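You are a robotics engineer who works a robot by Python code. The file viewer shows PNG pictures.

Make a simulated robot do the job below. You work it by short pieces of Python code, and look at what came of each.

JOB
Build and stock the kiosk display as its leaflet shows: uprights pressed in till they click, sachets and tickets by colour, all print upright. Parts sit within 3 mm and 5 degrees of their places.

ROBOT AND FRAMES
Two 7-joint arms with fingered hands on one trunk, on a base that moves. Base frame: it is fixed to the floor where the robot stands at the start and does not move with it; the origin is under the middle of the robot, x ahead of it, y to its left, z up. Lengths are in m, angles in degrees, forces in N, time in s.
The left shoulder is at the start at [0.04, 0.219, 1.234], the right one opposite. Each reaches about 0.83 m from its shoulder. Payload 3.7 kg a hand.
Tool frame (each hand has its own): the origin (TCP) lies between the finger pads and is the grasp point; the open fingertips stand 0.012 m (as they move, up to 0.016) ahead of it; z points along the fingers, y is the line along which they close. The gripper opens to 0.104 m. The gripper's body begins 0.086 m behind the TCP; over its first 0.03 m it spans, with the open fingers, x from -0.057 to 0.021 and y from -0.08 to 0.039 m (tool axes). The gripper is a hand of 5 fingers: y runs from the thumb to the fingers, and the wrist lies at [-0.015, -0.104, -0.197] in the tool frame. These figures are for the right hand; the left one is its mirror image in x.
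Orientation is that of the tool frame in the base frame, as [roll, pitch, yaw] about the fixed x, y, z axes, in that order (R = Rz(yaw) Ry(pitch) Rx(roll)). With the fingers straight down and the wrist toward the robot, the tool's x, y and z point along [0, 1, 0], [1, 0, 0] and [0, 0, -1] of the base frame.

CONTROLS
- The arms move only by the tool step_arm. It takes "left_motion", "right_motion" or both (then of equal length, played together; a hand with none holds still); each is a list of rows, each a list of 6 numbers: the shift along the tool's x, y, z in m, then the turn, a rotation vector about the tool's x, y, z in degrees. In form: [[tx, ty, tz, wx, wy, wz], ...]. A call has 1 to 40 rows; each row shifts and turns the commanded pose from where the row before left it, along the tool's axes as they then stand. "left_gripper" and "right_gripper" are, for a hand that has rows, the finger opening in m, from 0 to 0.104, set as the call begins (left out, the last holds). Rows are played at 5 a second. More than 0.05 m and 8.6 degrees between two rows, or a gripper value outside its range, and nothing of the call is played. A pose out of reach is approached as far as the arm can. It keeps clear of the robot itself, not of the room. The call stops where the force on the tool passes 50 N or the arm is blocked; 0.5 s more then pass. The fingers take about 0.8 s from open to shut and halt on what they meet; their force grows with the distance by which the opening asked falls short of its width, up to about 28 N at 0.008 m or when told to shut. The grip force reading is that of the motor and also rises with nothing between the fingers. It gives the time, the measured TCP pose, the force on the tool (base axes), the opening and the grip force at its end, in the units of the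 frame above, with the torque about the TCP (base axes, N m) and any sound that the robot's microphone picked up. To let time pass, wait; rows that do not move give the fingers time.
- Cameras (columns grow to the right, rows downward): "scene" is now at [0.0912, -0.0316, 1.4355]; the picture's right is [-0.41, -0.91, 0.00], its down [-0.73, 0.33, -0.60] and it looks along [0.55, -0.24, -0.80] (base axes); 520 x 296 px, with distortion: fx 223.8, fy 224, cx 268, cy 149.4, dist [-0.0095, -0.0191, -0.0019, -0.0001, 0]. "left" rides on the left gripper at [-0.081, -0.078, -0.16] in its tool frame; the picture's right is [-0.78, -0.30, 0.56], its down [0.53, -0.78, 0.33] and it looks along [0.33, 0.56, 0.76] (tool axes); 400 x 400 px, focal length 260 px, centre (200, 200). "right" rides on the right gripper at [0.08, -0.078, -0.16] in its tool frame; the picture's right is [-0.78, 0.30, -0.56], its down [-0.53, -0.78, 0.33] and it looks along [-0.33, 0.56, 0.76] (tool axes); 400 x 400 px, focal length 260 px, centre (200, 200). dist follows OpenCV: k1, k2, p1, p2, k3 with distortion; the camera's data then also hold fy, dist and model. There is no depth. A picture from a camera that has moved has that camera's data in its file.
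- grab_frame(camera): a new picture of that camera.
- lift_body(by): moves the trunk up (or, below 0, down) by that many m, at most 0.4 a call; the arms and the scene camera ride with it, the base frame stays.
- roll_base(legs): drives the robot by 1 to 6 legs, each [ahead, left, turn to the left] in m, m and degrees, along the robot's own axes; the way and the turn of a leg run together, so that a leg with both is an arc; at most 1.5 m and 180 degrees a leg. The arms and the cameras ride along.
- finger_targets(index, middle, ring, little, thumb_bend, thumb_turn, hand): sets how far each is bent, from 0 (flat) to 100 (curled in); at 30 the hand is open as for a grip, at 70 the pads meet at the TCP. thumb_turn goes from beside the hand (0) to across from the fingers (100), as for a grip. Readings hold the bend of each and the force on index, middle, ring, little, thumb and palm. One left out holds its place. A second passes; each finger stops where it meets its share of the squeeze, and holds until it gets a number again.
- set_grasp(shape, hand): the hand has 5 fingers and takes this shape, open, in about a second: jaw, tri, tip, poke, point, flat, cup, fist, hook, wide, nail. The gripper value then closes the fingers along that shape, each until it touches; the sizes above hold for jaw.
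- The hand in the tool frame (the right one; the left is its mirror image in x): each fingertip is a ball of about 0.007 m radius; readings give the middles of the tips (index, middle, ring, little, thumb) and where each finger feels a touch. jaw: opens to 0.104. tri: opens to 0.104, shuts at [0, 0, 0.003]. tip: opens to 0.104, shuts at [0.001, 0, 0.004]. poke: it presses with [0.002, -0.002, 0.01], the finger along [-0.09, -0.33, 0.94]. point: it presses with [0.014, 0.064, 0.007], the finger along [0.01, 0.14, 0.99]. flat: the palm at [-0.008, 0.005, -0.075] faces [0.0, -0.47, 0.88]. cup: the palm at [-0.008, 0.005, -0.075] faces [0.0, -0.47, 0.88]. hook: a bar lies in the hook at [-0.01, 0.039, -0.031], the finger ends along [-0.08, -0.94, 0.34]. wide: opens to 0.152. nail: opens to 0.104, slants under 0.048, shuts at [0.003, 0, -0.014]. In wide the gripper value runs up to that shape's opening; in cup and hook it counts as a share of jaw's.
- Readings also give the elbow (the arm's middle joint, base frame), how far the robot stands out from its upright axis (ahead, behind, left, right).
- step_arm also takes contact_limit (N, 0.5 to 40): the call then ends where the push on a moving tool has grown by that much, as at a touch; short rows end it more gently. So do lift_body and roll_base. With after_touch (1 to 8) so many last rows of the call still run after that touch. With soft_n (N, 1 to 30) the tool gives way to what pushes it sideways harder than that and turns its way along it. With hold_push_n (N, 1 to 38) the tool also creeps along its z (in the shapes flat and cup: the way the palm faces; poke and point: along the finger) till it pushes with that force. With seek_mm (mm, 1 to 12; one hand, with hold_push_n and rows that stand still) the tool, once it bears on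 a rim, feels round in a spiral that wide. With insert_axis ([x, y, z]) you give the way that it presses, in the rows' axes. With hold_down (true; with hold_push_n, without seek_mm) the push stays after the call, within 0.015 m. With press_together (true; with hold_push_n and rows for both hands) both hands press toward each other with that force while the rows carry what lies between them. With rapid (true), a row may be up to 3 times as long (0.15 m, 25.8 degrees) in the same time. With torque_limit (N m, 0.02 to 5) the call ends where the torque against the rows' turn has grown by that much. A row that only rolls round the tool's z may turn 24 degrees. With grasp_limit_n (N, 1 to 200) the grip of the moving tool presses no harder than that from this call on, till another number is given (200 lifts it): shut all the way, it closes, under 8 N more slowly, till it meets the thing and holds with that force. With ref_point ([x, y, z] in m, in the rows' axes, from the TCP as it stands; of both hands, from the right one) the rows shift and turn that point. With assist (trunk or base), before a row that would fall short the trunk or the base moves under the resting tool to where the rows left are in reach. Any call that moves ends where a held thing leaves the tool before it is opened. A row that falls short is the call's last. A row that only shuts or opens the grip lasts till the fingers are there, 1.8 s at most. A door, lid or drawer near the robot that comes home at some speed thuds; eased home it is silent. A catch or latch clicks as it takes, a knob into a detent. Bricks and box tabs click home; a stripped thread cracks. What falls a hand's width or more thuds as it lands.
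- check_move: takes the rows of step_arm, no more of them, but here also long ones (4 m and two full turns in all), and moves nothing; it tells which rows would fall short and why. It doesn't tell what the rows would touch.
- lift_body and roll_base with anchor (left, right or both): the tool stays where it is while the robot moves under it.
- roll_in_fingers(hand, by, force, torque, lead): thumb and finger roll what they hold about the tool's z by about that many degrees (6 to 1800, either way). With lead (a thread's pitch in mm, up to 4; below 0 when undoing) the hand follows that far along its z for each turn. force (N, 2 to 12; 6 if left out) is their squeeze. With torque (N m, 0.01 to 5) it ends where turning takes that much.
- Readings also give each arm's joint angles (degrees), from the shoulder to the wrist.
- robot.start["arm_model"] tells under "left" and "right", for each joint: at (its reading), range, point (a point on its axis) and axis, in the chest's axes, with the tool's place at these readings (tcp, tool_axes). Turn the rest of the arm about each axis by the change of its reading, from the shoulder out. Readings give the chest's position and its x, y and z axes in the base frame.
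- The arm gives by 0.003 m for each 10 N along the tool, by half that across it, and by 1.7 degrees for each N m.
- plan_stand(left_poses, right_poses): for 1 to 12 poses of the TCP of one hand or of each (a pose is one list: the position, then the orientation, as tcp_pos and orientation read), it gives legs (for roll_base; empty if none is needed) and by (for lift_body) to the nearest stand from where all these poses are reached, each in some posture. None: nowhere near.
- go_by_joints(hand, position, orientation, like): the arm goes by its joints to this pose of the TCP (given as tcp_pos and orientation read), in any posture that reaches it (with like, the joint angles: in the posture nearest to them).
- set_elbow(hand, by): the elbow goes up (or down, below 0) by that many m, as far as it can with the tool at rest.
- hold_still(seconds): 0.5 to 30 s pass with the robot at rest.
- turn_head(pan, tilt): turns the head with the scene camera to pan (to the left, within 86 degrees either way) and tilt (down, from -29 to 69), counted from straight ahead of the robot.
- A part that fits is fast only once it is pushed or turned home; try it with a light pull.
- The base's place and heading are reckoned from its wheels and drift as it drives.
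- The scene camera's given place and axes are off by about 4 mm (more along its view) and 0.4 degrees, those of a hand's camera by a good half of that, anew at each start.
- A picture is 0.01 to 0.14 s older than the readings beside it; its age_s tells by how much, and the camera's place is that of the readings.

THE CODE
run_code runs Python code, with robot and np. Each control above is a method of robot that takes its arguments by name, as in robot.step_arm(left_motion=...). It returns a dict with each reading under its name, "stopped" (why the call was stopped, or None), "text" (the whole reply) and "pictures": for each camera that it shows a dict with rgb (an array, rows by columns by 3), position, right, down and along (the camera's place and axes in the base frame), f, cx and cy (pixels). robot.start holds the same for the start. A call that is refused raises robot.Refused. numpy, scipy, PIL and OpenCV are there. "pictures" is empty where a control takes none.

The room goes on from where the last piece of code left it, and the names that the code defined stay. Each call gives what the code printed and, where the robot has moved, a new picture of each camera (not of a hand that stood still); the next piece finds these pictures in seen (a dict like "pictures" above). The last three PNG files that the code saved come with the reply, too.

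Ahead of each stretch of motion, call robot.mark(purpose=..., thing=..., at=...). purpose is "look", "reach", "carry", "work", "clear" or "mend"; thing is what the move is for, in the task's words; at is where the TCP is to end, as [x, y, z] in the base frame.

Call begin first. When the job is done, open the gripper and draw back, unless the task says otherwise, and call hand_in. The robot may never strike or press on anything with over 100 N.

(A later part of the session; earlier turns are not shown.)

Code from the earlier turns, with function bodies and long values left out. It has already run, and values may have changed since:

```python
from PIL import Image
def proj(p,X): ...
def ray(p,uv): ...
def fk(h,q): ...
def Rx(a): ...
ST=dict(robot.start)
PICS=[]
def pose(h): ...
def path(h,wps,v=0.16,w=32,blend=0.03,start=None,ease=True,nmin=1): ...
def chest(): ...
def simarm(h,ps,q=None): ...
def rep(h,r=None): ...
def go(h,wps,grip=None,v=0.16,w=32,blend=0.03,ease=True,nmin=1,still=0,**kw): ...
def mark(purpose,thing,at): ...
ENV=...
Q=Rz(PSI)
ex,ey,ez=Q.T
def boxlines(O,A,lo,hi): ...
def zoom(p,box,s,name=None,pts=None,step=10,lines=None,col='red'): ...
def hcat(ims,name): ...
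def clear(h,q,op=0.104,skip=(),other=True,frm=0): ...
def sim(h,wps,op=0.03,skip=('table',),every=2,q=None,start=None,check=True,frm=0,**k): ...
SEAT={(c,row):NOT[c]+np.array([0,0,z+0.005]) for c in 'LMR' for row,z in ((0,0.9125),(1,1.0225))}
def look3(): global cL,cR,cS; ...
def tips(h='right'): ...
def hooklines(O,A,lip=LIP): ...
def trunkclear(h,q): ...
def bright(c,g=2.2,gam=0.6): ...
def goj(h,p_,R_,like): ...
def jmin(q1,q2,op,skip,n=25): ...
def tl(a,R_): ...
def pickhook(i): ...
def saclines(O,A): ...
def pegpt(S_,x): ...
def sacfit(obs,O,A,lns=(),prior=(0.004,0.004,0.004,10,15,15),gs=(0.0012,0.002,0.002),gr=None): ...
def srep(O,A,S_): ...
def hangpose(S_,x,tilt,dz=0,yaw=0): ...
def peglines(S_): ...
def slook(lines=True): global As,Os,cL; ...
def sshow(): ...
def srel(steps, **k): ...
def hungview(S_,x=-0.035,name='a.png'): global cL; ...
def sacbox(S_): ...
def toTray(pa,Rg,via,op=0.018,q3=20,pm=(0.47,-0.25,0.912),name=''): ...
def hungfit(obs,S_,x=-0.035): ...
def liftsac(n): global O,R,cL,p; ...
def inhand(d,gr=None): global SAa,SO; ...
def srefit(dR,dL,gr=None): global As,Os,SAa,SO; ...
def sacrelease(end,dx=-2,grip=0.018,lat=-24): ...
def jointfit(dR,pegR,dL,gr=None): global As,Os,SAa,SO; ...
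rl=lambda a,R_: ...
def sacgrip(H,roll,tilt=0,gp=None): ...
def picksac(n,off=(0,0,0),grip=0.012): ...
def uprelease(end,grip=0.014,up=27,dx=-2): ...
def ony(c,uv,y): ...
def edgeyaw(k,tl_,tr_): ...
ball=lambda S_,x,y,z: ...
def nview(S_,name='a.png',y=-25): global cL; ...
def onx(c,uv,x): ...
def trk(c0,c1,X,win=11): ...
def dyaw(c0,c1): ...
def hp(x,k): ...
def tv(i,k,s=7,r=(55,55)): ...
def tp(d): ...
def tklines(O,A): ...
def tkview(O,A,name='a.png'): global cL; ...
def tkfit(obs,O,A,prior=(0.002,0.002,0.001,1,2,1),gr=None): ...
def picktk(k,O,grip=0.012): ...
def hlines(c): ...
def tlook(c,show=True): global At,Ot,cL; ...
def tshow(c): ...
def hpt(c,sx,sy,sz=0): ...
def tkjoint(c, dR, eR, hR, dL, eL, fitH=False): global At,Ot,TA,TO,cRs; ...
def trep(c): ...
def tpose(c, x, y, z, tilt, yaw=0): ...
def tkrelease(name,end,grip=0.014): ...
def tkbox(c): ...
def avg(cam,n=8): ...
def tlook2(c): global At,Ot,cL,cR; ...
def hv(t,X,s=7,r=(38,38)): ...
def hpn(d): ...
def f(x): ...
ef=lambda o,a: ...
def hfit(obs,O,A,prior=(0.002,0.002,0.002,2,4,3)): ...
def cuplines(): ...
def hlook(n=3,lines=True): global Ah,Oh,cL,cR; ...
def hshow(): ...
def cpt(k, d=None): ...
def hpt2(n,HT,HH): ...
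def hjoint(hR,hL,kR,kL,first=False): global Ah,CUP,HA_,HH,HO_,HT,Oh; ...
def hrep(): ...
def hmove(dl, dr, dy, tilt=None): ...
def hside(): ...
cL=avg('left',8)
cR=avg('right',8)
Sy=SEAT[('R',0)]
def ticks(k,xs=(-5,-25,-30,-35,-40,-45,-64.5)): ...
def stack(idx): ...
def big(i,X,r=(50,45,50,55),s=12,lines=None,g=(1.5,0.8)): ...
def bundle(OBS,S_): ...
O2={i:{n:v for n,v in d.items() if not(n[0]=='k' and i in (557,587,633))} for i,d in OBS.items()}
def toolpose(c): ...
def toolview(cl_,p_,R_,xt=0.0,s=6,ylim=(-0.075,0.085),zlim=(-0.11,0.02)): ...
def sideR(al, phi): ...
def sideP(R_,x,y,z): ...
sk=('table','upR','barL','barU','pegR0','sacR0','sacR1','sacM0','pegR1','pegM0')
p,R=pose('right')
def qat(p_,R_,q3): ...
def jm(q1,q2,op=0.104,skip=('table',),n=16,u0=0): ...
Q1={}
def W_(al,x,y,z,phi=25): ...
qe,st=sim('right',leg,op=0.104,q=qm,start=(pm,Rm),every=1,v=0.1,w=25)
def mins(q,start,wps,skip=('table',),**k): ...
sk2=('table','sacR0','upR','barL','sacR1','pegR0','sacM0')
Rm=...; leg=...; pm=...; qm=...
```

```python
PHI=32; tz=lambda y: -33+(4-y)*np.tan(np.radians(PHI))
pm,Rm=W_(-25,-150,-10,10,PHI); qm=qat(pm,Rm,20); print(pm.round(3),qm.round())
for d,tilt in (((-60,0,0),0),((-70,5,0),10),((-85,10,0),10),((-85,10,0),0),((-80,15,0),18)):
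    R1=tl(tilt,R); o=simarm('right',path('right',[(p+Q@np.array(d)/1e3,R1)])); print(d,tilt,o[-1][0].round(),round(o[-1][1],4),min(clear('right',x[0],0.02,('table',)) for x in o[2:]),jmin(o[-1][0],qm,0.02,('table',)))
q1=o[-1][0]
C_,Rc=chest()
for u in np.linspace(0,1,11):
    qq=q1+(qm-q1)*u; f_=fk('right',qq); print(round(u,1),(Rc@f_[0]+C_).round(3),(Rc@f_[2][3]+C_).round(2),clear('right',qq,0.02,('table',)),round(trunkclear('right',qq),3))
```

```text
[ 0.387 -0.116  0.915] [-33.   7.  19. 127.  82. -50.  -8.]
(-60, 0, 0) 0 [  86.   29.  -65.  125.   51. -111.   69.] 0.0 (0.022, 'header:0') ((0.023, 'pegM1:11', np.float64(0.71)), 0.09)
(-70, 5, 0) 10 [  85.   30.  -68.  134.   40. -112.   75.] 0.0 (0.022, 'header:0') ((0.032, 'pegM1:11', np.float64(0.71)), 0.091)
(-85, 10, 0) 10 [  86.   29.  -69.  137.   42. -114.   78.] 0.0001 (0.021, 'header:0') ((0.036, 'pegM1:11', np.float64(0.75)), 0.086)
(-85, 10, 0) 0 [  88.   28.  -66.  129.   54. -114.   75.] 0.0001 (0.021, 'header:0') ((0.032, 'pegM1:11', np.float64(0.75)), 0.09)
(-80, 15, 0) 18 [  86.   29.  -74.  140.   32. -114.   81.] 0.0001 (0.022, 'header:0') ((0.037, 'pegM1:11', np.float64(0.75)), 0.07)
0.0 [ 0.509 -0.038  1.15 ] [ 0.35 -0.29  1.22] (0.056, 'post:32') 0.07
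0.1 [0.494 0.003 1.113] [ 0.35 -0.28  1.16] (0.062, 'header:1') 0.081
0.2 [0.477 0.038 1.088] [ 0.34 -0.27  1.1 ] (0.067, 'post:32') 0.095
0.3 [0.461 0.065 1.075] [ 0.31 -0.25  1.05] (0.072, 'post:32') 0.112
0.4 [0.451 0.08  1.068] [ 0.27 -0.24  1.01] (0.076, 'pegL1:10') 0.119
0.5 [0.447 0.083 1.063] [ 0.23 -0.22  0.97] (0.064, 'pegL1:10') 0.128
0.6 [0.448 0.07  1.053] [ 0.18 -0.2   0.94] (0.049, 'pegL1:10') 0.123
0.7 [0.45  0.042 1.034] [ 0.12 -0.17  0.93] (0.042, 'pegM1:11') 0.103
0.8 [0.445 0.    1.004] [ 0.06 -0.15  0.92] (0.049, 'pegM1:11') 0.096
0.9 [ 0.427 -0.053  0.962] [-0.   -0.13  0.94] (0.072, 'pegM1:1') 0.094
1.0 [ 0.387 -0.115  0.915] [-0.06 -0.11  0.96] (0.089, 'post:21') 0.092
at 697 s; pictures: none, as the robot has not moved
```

```python
p,R=pose('right'); p1=p+Q@np.array([-78,8,0])/1e3
mark('clear','header',p1)
r=go('right',[(p1,tl(10,R))],v=0.14)
q1=np.array(ST['right_joint angles']); j=jmin(q1,qm,0.02,('table',)); print(j)
if j[0][0]>0.025 and not ST['stopped']:
    mark('reach','lower yellow sachet',pm)
    r=goj('right',pm,Rm,qm)
look3()
leg=[W_(-25,-85,-42,tz(-42),PHI),W_(-18,-45,-54,tz(-50),PHI),W_(-8,-27,-47,tz(-45),PHI)]
sim('right',leg,op=0.104,skip=sk2,v=0.1,w=20)
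```

```text
right t 698.8 stop: None p [0.5119, -0.0431, 1.1509] o [161.6, 7.5, 81.6] F [-1.0, -0.2, 0.1] M [-0.03, 0.03, -0.01] w 0.0194 g 0.1 ff [0.0, 0.0, 0.0, 0.0, 0.1, 0.0] 
   q [98.4, 31.6, -80.2, 135.3, 49.1, -105.4, 85.6] E [0.3386, -0.3058, 1.2769]
   >> right joints allow a turn about the tool's z of: [80.0, -250.0]
((0.037, 'pegM1:11', np.float64(0.75)), 0.09)
right t 704.2 stop: None p [0.3868, -0.1169, 0.9158] o [154.8, -58.0, 88.0] F [-0.2, -0.8, -0.4] M [0.01, -0.01, 0.04] w 0.0194 g 0.0 ff [0.1, 0.1, 0.0, 0.1, 0.1, 0.0] 
   q [-34.0, 8.8, 18.3, 127.3, 81.9, -48.3, -6.9] E [-0.0644, -0.1167, 0.9639]
Traceback (most recent call last):
  File "code478", line 8, in <module>
    look3()
    ~~~~~^^
  File "code122", line 6, in look3
    cL=corr(snap('left')); cS=corr(snap('scene')); cR=corr(snap('right'))
            ~~~~^^^^^^^^
  File "code10", line 16, in snap
    r=robot.grab_frame(camera=cam); upd(r); return last(cam)
                                                   ~~~~^^^^^
TypeError: 'tuple' object is not callable
at 704 s; pictures: scene, right
```

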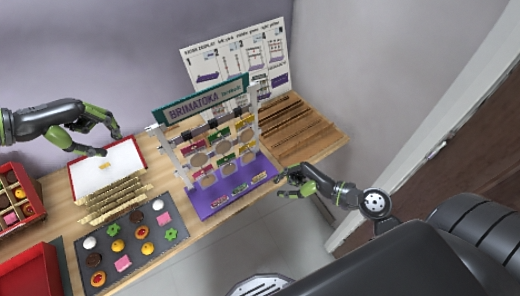

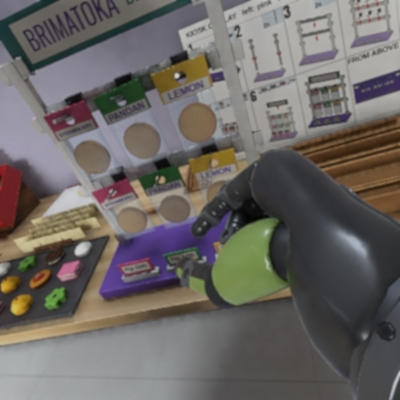

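```python
def last(cam): return [c for c in PICS if c.get('cam')==cam][-1]
look3()
leg=[W_(-25,-85,-42,tz(-42),PHI),W_(-18,-45,-54,tz(-50),PHI),W_(-8,-27,-47,tz(-45),PHI)]
sim('right',leg,op=0.104,skip=sk2,v=0.1,w=20)
cS=avg('scene',4)
L=[]
for n in ('post',):
    lo,hi=ENV[n]; L+=boxlines(np.zeros(3),np.eye(3),(0.1,lo[1],0),(hi[0],hi[1],1.3))
zoom(cS,(260,0,520,296),4,'a.png',step=20,lines=L)
zoom(cR,(20,0,300,300),4,'b.png',step=20)
```

```text
11 rows: every row is in reach
   [ 0.387 -0.117  0.916] [-34   9  18 127  82 -48  -7] e0.000 E [-0.07 -0.12  0.96] (0.088, 'post:21')
   [ 0.4   -0.124  0.913] [-31  10  18 125  81 -49  -6] e0.000 E [-0.05 -0.12  0.95] (0.081, 'post:21')
   [ 0.434 -0.141  0.905] [-24  12  17 118  80 -49  -4] e0.000 E [-0.02 -0.14  0.94] (0.064, 'post:21')
   [ 0.468 -0.159  0.905] [-15  16  15 112  80 -52  -1] e0.000 E [ 0.02 -0.17  0.93] (0.039, 'post:21')
   [ 0.493 -0.17   0.91 ] [ -6  22  12 105  81 -58   3] e0.000 E [ 0.06 -0.21  0.94] (0.03, 'post:21')
   [ 0.503 -0.171  0.911] [  0  25   9 100  82 -63   4] e0.000 E [ 0.09 -0.23  0.95] (0.027, 'post:28')
   [ 0.504 -0.171  0.911] [  1  25   8  99  83 -64   4] e0.000 E [ 0.09 -0.24  0.95] (0.026, 'post:28')
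frame sd 0.63
at 704 s; pictures: scene, a.png, b.png
```

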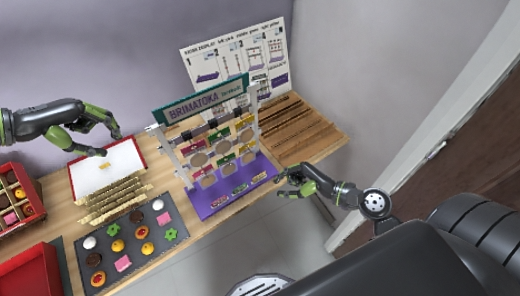

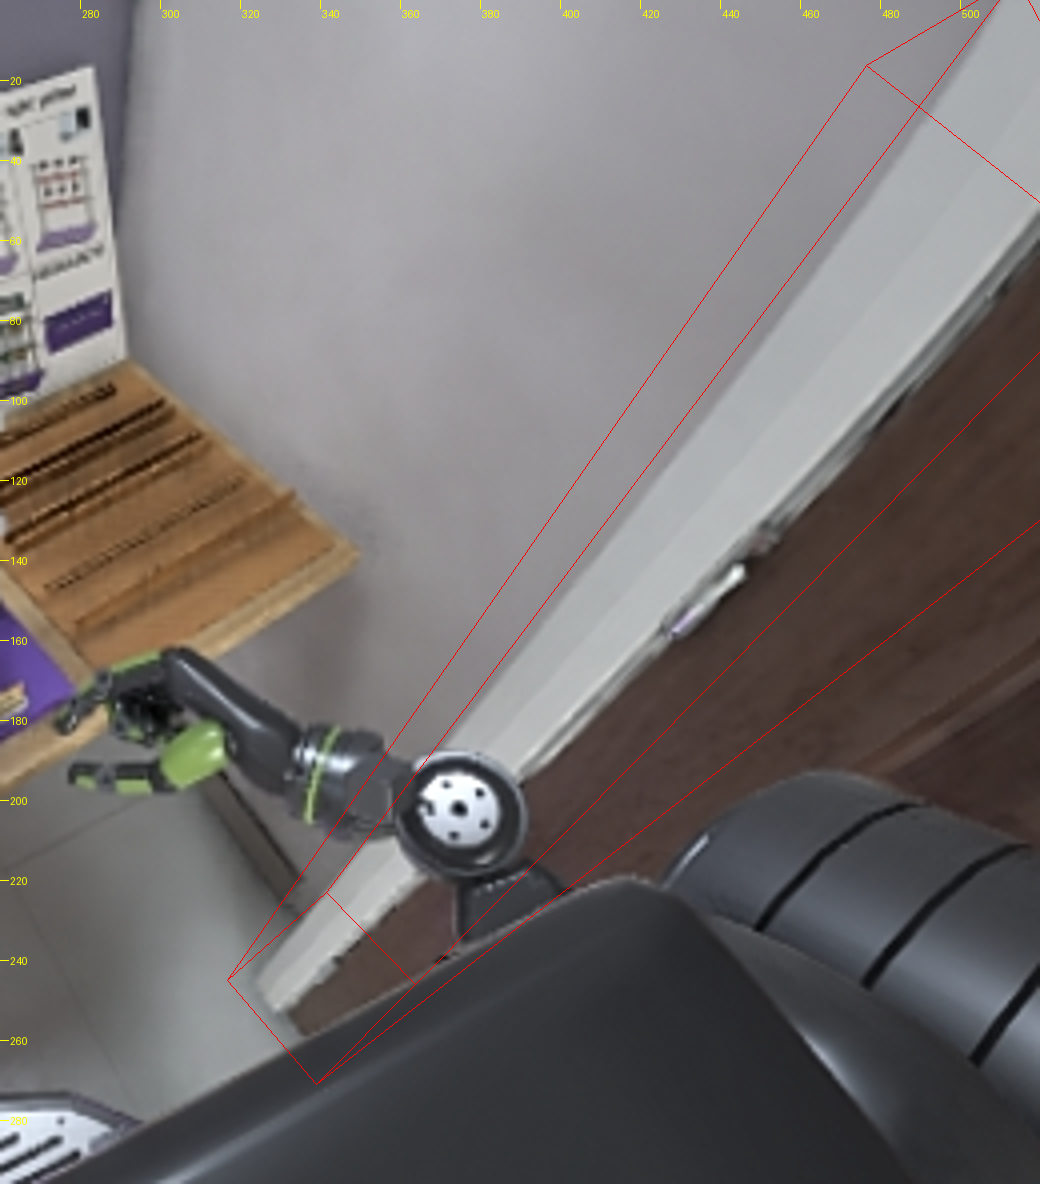

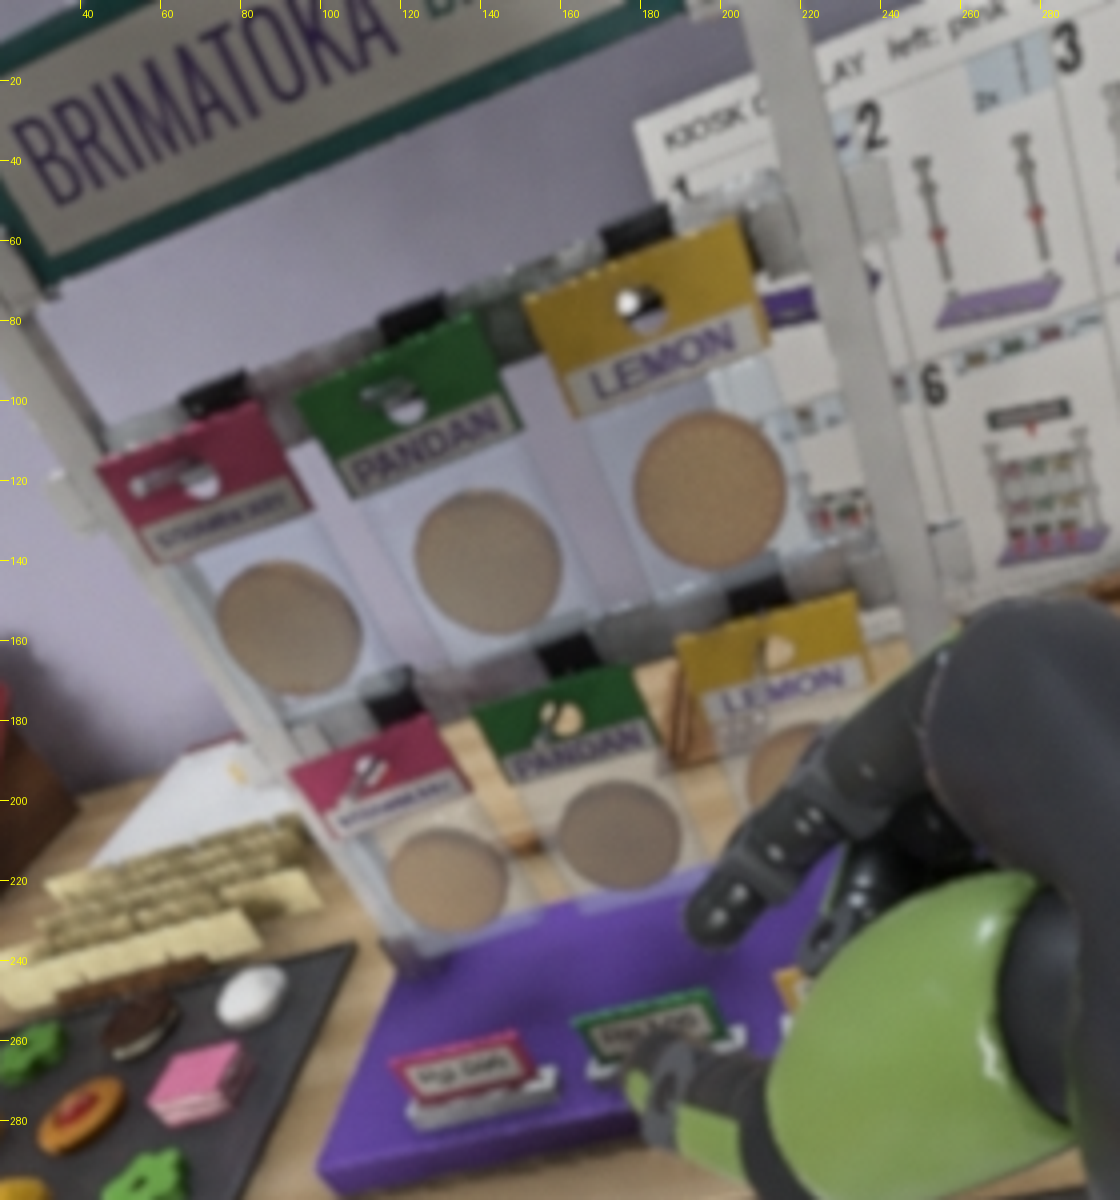

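```python
cR=avg('right',6); cF=cR
TE={('L',1):((43.8,115.8),(85,100.5),-35),('M',1):((93,98.3),(139.5,78.3),-35),('R',1):((150,74.5),(205.5,53.8),-37),('L',0):((91.3,192),(128,178.3),-35),('M',0):((137.5,177),(178.3,165),-35),('R',0):((188.8,159.5),(233.8,147.5),-31.3)}
def onplane(c_,uv,P0,n):
    d=ray(c_,uv); d=d[1] if isinstance(d,tuple) else d; return c_['position']+d*((P0-c_['position'])@n)/(d@n)
for k,(a_,b_,x_) in TE.items():
    S_=SEAT[k]; A_=(onplane(cR,a_,S_+ex*x_/1e3,ex)-S_)@Q*1e3; B_=(onplane(cR,b_,S_+ex*x_/1e3,ex)-S_)@Q*1e3
    ro=np.arctan2(A_[2]-B_[2],A_[1]-B_[1]); m_=(A_+B_)/2
    print(k,A_.round(1),B_.round(1),'w %.1f roll %.1f  y top %.1f  y centre %.1f'%(np.linalg.norm(A_-B_),np.degrees(ro),m_[1],m_[1]+47*np.sin(ro)))
for uv in ((429,158),(445,143),(452,135)): print(onplane(cS,uv,np.array([0,-0.378,0]),np.array([0,1.,0])).round(3))
print(onplane(cS,(323,248),np.zeros(3),np.array([0,0,1.])).round(3),onplane(cS,(329,253),np.zeros(3),np.array([0,0,1.])).round(3))
```

```text
frame sd 4.01
('L', 1) [-35.   27.5  -6.8] [-35.  -29.9  -7.5] w 57.4 roll 0.7  y top -1.2  y centre -0.6
('M', 1) [-35.   31.9  -8.4] [-35.  -28.5  -6.6] w 60.4 roll -1.7  y top 1.7  y centre 0.3
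('R', 1) [-37.   30.4  -6.7] [-37.  -32.3  -7.6] w 62.8 roll 0.7  y top -1.0  y centre -0.4
('L', 0) [-35.   32.3  -8.9] [-35.  -28.7  -5.1] w 61.2 roll -3.5  y top 1.8  y centre -1.1
('M', 0) [-35.   29.8  -7.3] [-35.  -30.   -7.8] w 59.9 roll 0.4  y top -0.1  y centre 0.3
('R', 0) [-31.3  26.9  -6.2] [-31.3 -33.3  -8.4] w 60.3 roll 2.1  y top -3.2  y centre -1.5
[ 0.197 -0.378  1.033]
[ 0.195 -0.378  1.087]
[ 0.197 -0.378  1.111]
[ 0.246 -0.395  0.   ] [ 0.204 -0.403  0.   ]
at 704 s; pictures: none, as the robot has not moved
```

```python
leg=[W_(-25,-85,-43,tz(-42),PHI),W_(-18,-47,-55,tz(-50),PHI),W_(-9,-29,-49,tz(-47),PHI)]
mark('reach','lower yellow sachet',leg[-1][0])
r=go('right',leg,grip=0.104,v=0.085,w=20,blend=0.015)
def sview(n=3,x=-0.0313):
    global cR,cL
    cR=avg('right',n); cL=avg('left',n); T=tips(); print('tip',((T[0]-Sy)@Q*1e3).round(1),clear('right',np.array(ST['right_joint angles']),0.104,sk))
    O=pegpt(Sy,x)-[0,0,0.004]-ey*0.0025; L=saclines(O,Q@Rx(2.2))+peglines(Sy)+hooklines(Sy,Q)
    u=proj(cR,O).round().astype(int); v=proj(cL,O).round().astype(int)
    for nm,L_ in (('a.png',L),('b.png',None)):
        hcat([zoom(bright(cR,1.4,0.85),(u[0]-55,u[1]-50,u[0]+65,u[1]+55),9,step=10,lines=L_),zoom(cL,(v[0]-35,v[1]-45,v[0]+35,v[1]+35),11,step=10,lines=L_)],nm)
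sview()
```

```text
right t 707.1 stop: None p [0.5033, -0.1717, 0.9105] o [170.9, -57.7, 87.7] F [-0.9, 0.3, -0.2] M [0.03, 0.03, 0.02] w 0.0937 g 0.0 ff [0.0, 0.0, 0.1, 0.1, 0.0, 0.1] 
   q [-1.2, 27.6, 6.7, 101.4, 84.2, -59.9, 4.8] E [0.081, -0.2467, 0.9499]
   >> right joints allow a turn about the tool's z of: [180.0, -150.0]
frame sd 2.23
frame sd 4.95
tip [-27.3 -49.9  -2. ] (0.024, 'post:28')
at 710 s; pictures: scene, right, a.png, b.png
```

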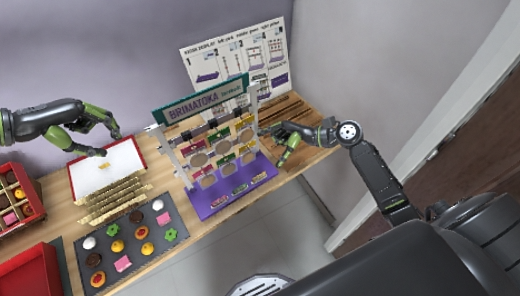

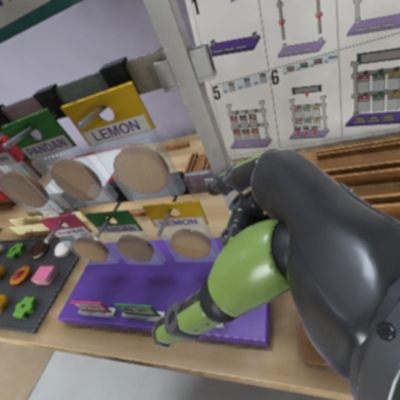

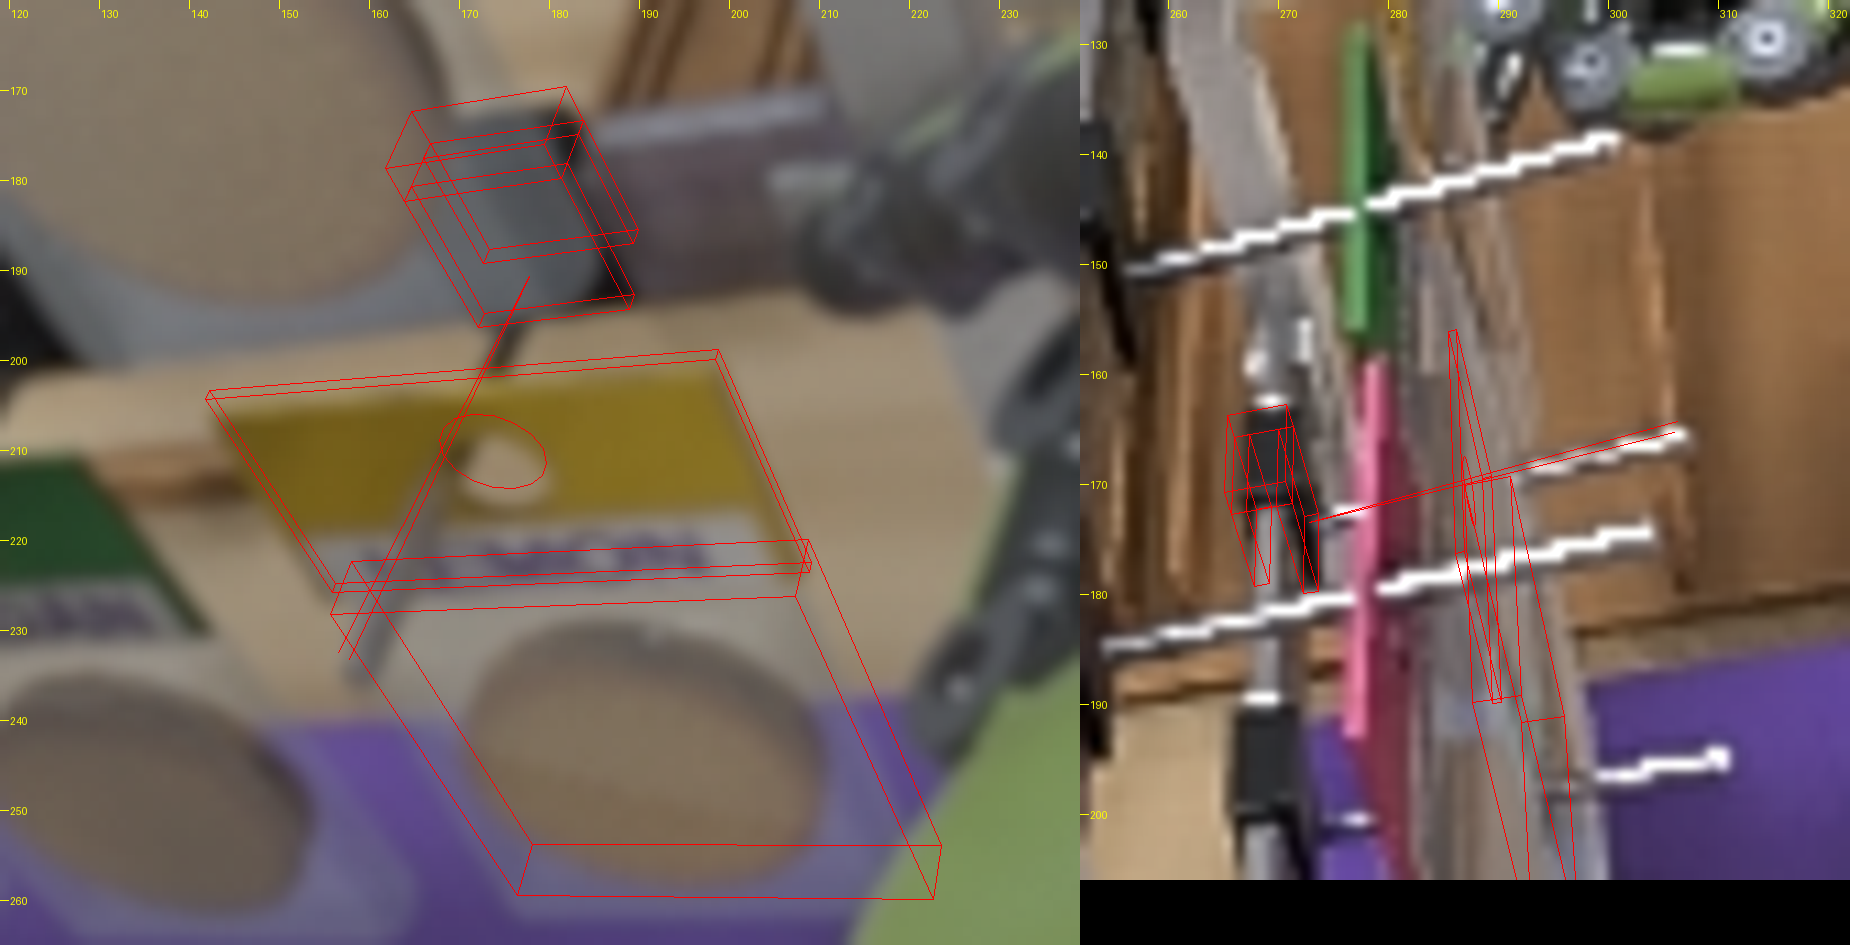

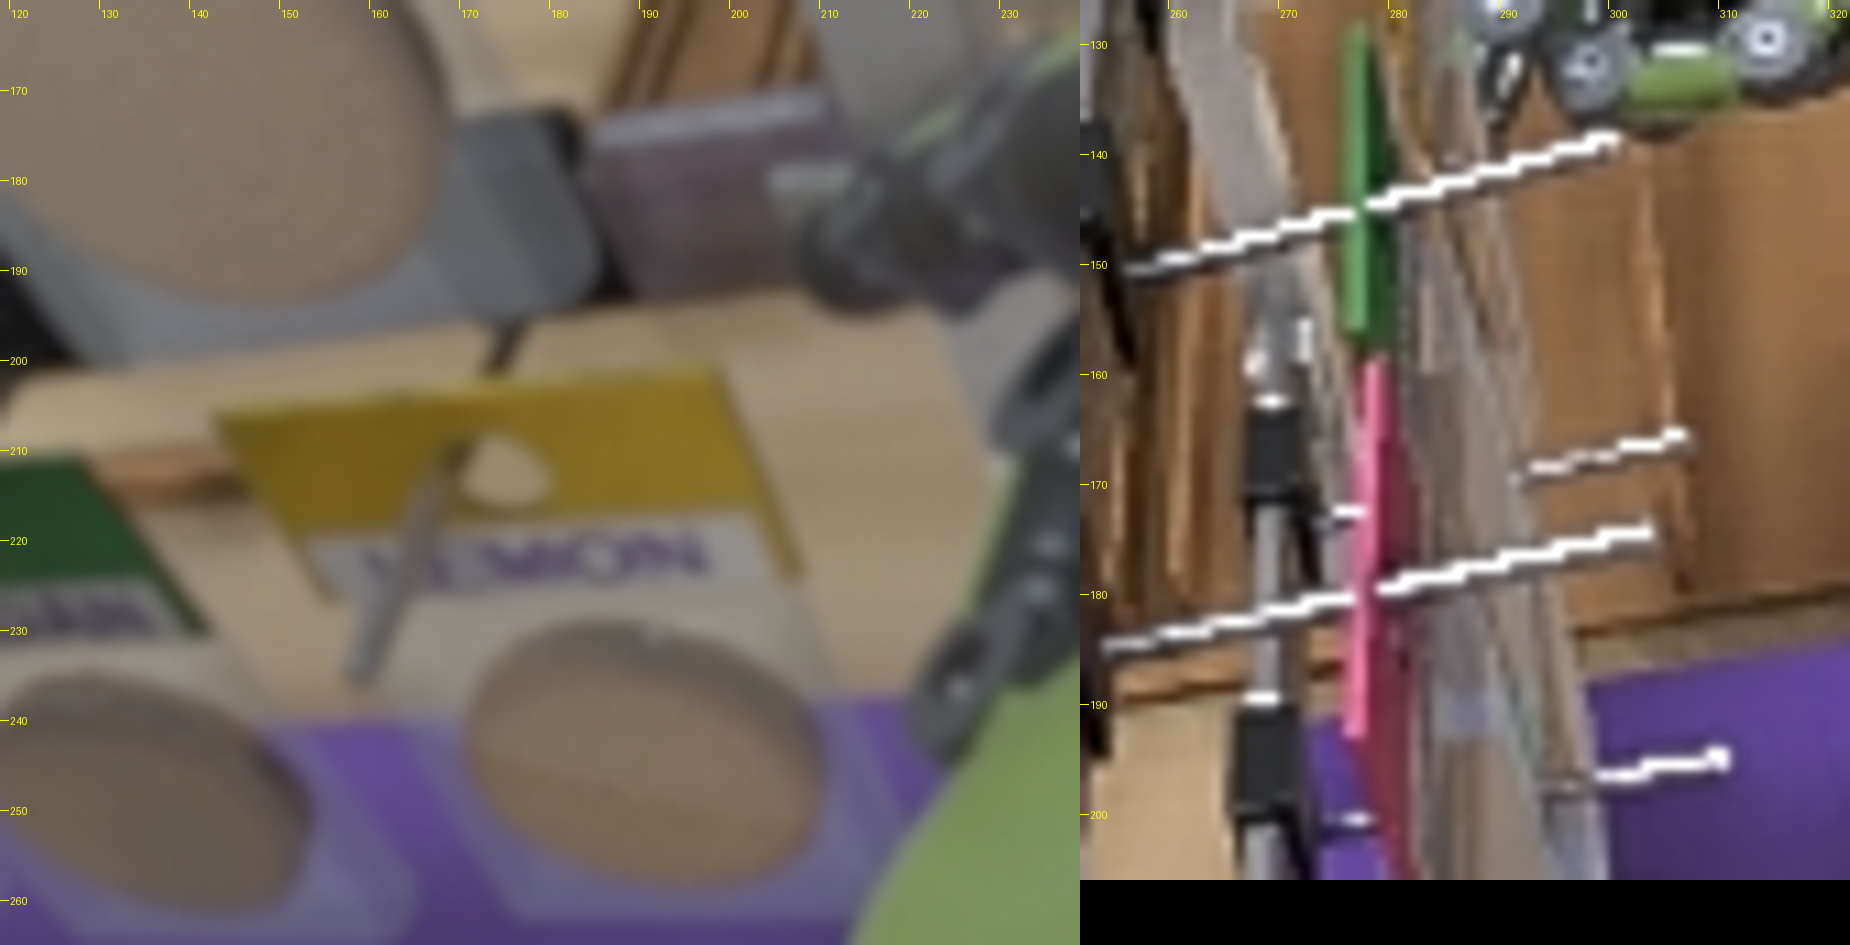

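```python
O3=dict(O2); O3.pop(675); i_=last('right')['id']
O3[i_]=dict(TL=(142.6,205.3),TR=(199,200.9),BL=(155.4,227),BR=(208.8,224.1),lTL=(152.9,220),lTR=(202.3,217),H=(174.9,212.4),tip=(158.7,235.9))
bundle(O3,Sy)
tz=lambda y: -35+(4-y)*np.tan(np.radians(PHI))
ins=[W_(3,-20,-33,tz(-33),PHI),W_(13,-18.5,-14,tz(-14),PHI),W_(17,-20,2,tz(2),PHI)]
qe,_=sim('right',ins,op=0.104,skip=sk,v=0.03,w=12,every=4,blend=0.008)
assert clear('right',qe,0.104,sk)[0]>0.008
```

```text
[ 0.1 -0.1 -0.2  0.6 -0.9  1.2  0.6 -0.8 -0.2 -0.6  0.6  0.4  0.3 -0.1 -0.3 -0.3 -0.1  1.2 -0.  -0.  -2.   0.5  0.7 -2.  -0.  -0.1  1.  -0.3 -0.2  0.2 -0.2
  0.3 -0.8  0.3 -1.8  0.4  0.6 -2.5  1.  -0.7 -0.6 -0.6  1.3  0.9  0.2  0.4 -0.1  0.1  0.  -0.2 -0.2 -0.2  0.1  0.2 -0.6  0.1 -0.1  0.3  1.1  0.4  0.4  2.
 -0.2 -1.6  0.8 -0.9 -2.2  0.1 -0.1 -0.4]
hole rel hook [-31.   -2.6 -19. ] sd 0.78 hook rel seat [-0.3  0.5 -0.7] [0.  0.1 0.2] rpy [ 2.5 -0.5  0.1] tip dx -0.07017431755466653
15 rows: every row is in reach
   [ 0.503 -0.172  0.91 ] [ -1  28   7 101  84 -60   4] e0.000 E [ 0.08 -0.25  0.95] (0.024, 'post:28')
   [ 0.507 -0.169  0.909] [  4  29   3  96  86 -65   4] e0.000 E [ 0.11 -0.26  0.96] (0.024, 'post:27')
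   [ 0.513 -0.163  0.906] [ 12  31  -2  88  88 -73   3] e0.000 E [ 0.14 -0.27  0.97] (0.02, 'post:27')
   [ 0.516 -0.151  0.898] [ 19  30  -7  81  89 -79   2] e0.000 E [ 0.17 -0.27  0.98] (0.027, 'post:26')
   [ 0.516 -0.143  0.893] [ 21  29  -9  79  89 -81   1] e0.000 E [ 0.18 -0.27  0.98] (0.032, 'post:26')
at 713 s; pictures: scene
```

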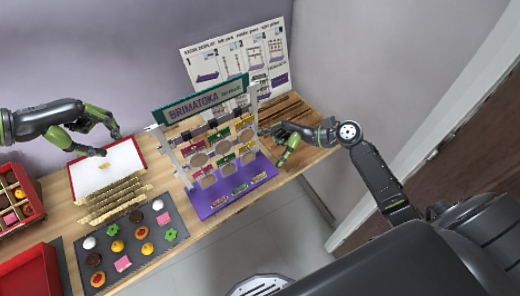

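```python
old=cR; oldL=cL
cR=avg('right',4); cL=avg('left',4); rep('right'); print(ST['right_bend'],ST['right_fingertips'])
def dimg(a_,b_):
    A=a_['rgb'].astype(float);B=b_['rgb'].astype(float); B*=A.mean((0,1))/B.mean((0,1)); return Image.fromarray(np.clip(np.abs(A-B)*6,0,255).astype(np.uint8)).resize((800,800))
hcat([dimg(old,cR),dimg(oldL,cL)],'a.png')
```

```text
frame sd 3.08
frame sd 3.82
right t 707.1 stop: None p [0.5033, -0.1717, 0.9105] o [170.9, -57.7, 87.7] F [-0.9, 0.3, -0.2] M [0.03, 0.03, 0.02] w 0.0937 g 0.0 ff [0.0, 0.0, 0.1, 0.1, 0.0, 0.1] 
   q [-1.2, 27.6, 6.7, 101.4, 84.2, -59.9, 4.8] E [0.081, -0.2467, 0.9499]
[31.0, 93.0, 95.0, 96.0, 34.0, 97.0] [[0.0003, 0.0581, 0.0019], [-0.0088, -0.0042, -0.0473], [-0.0245, -0.0076, -0.0546], [-0.037, -0.0078, -0.0623], [0.0005, -0.0603, 0.0023]]
at 718 s; pictures: a.png
```

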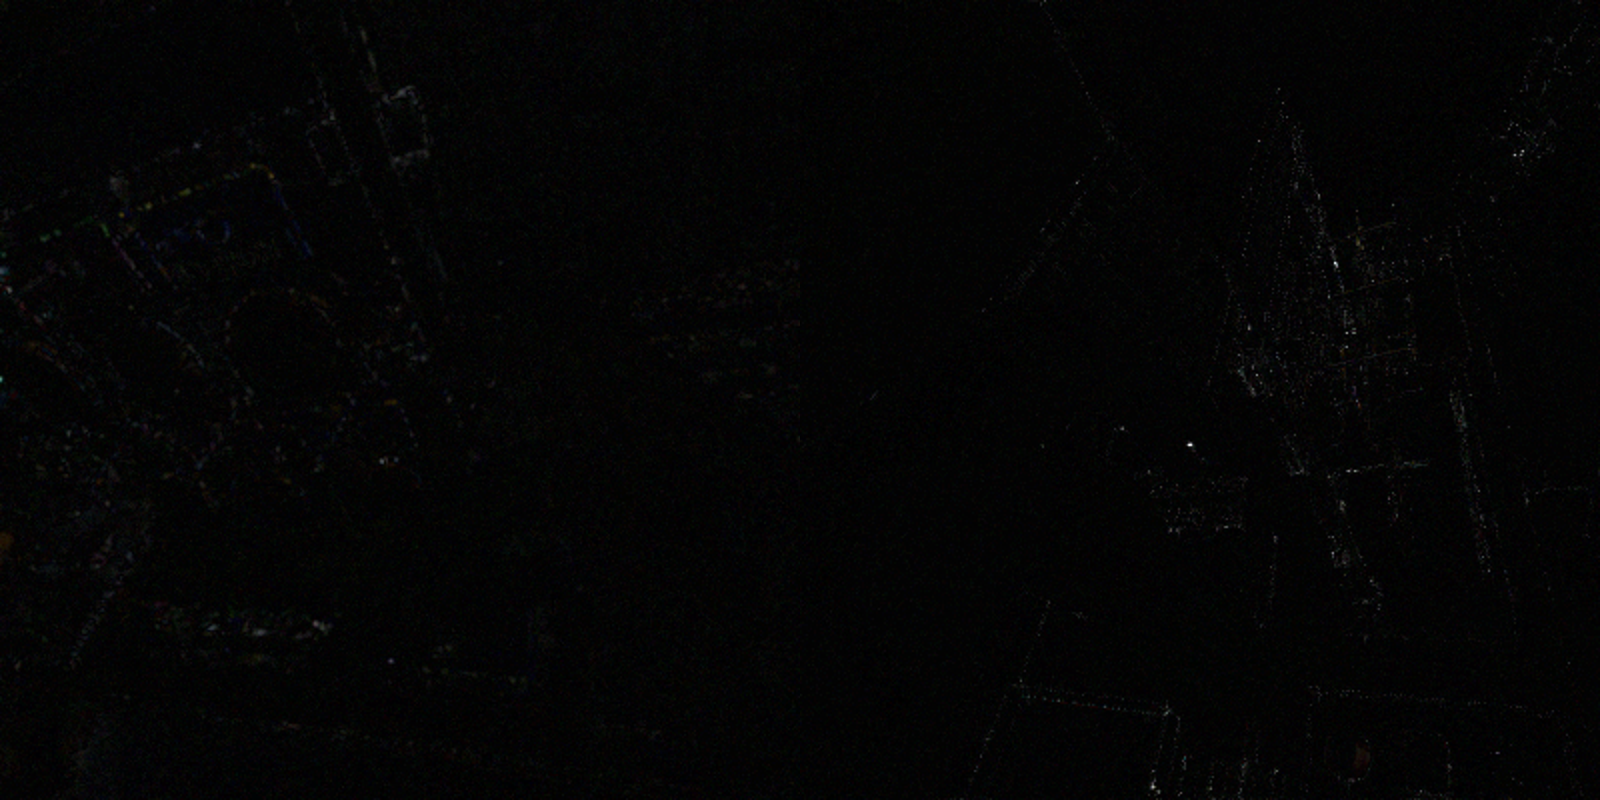

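```python
mark('reach','lower yellow sachet',ins[-1][0])
r=go('right',ins,v=0.03,w=12,blend=0.008,contact_limit=3)
sview()
```

```text
right t 722.2 stop: None p [0.5153, -0.1425, 0.893] o [-163.2, -58.4, 88.0] F [0.4, 0.8, -1.1] M [0.03, -0.02, -0.01] w 0.0937 g 0.1 ff [0.0, 0.0, 0.1, 0.1, 0.1, 0.1] 
   q [19.9, 29.3, -8.8, 80.3, 89.1, -80.6, 1.8] E [0.1773, -0.2724, 0.9759]
   >> right joints allow a turn about the tool's z of: [140.0, -70.0]
frame sd 2.47
frame sd 7.24
tip [-19.    2.1 -33.2] (0.031, 'post:26')
at 726 s; pictures: scene, right, a.png, b.png
```

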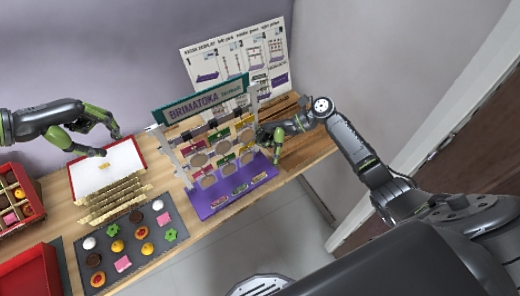

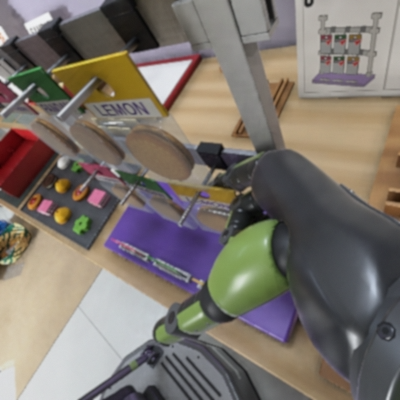

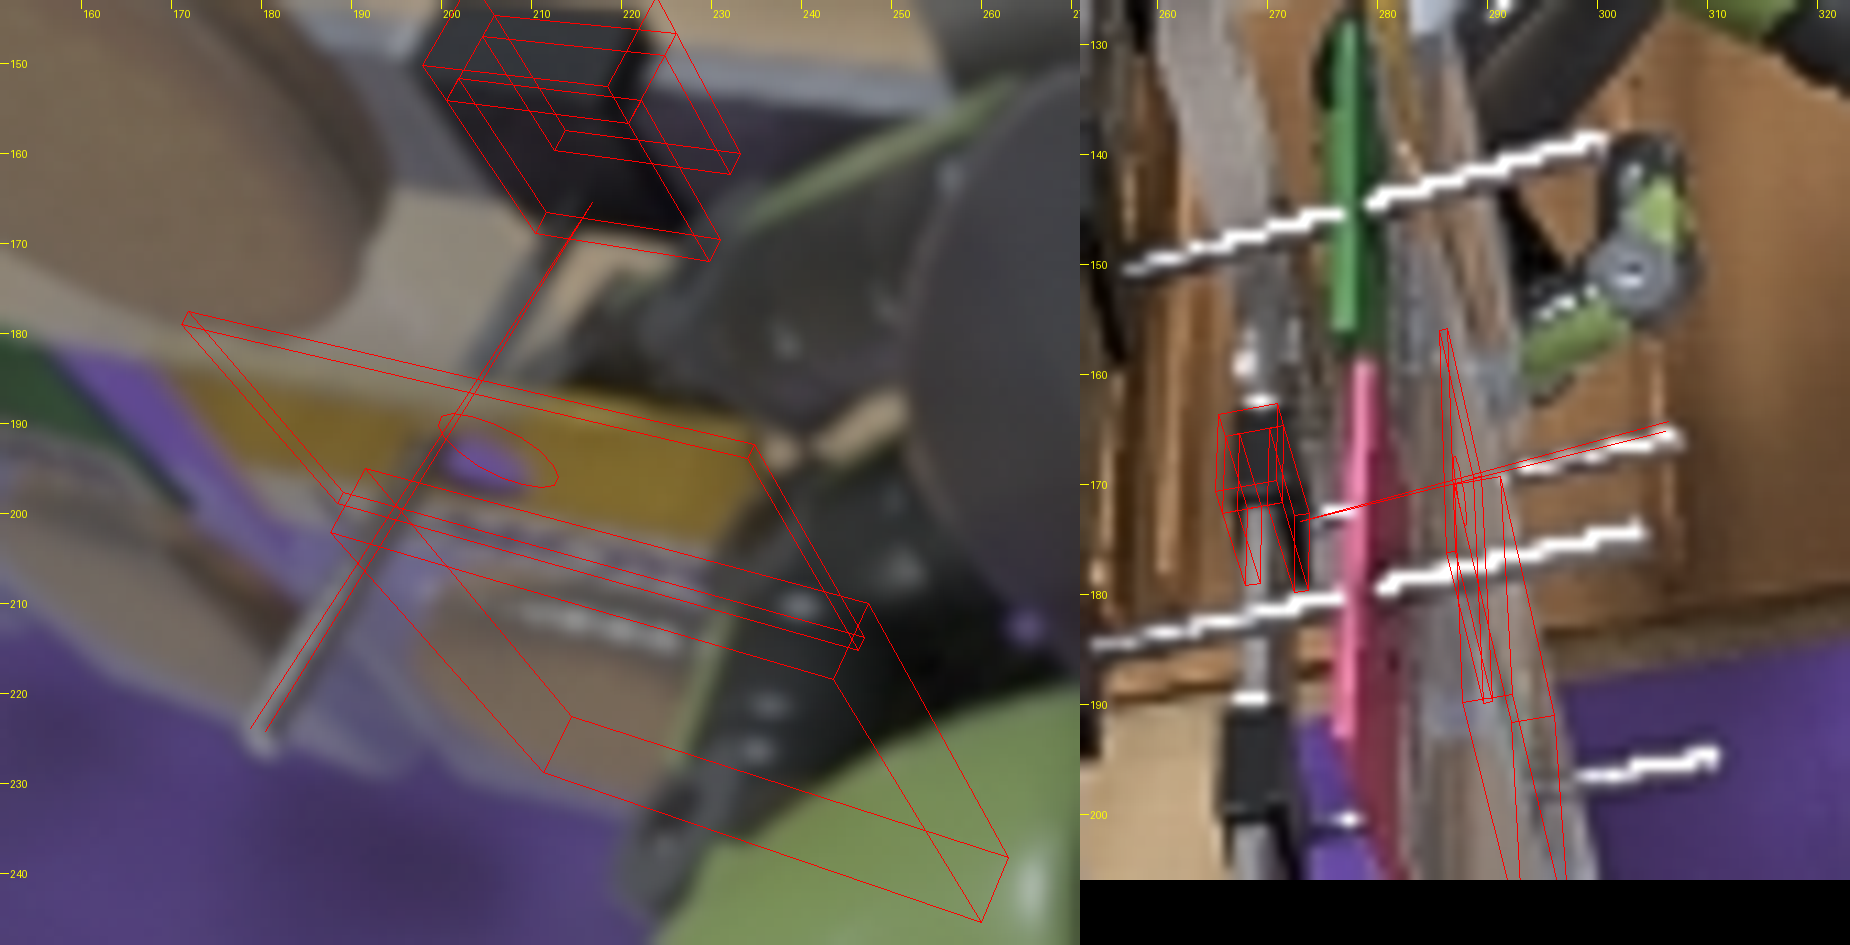

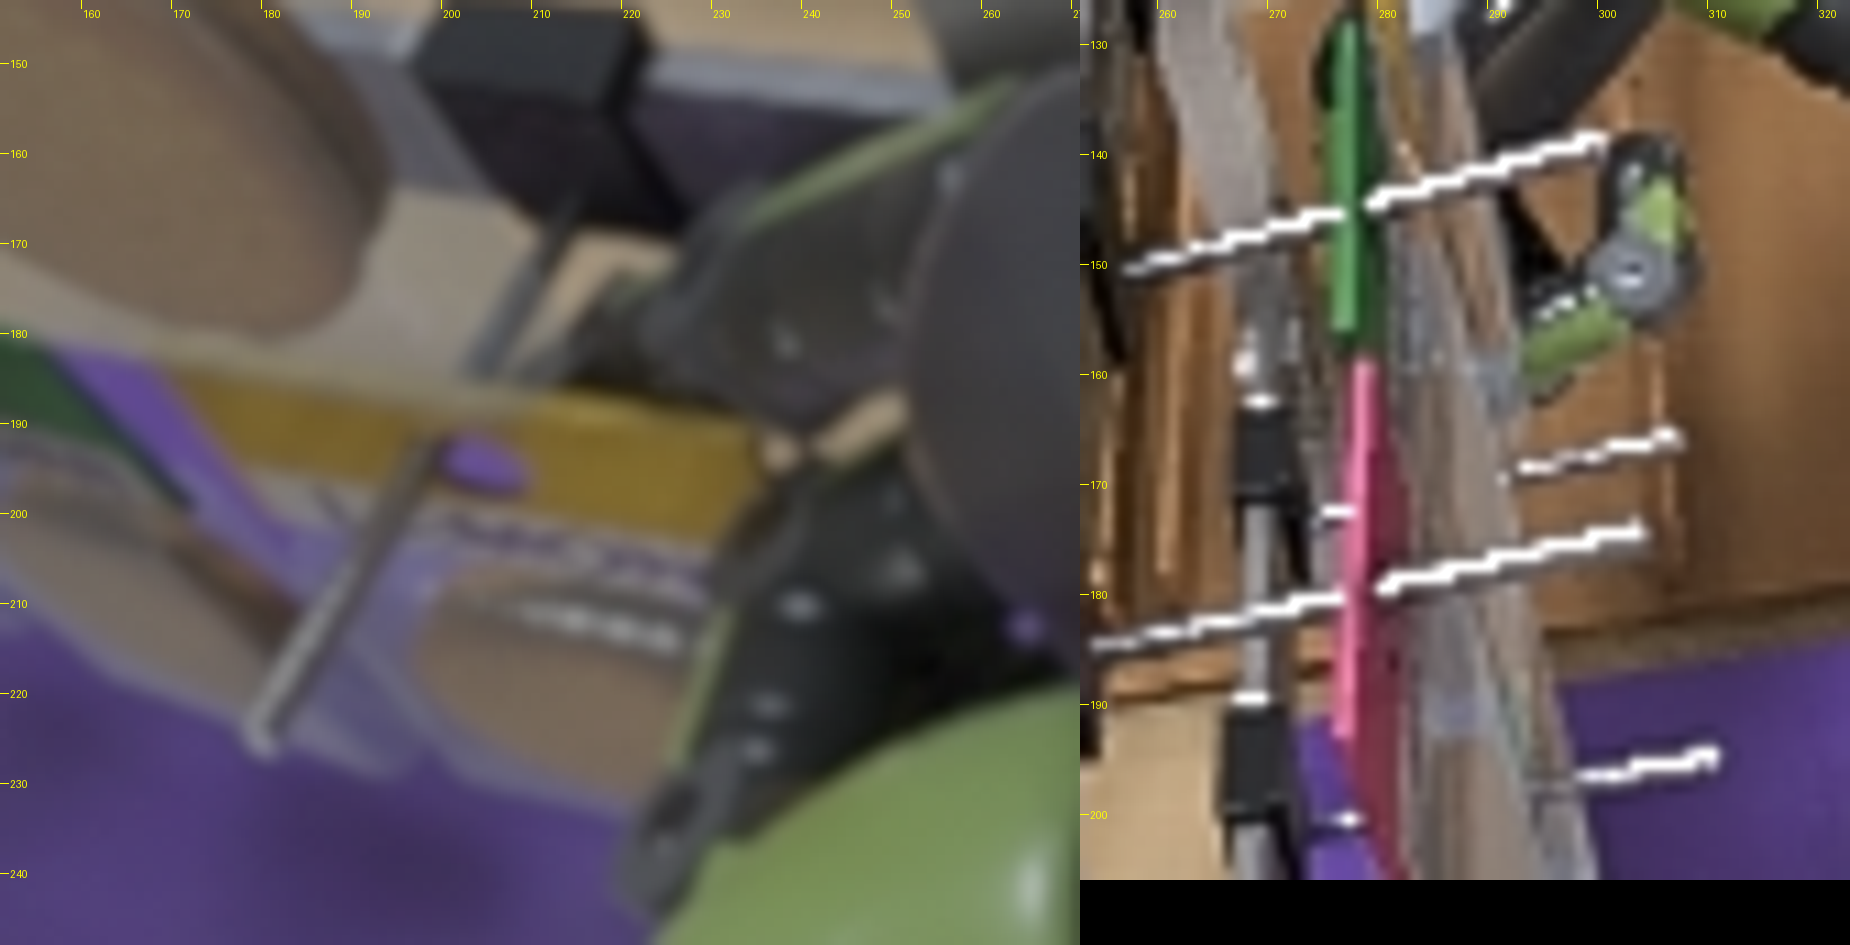

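```python
zoom(bright(cR,1.7,0.8),(155,135,255,240),12,'a.png',step=5)
zoom(cS if False else avg('scene',4),(225,110,305,180),14,'b.png',step=5)
```

```text
frame sd 0.71
at 729 s; pictures: a.png, b.png
```

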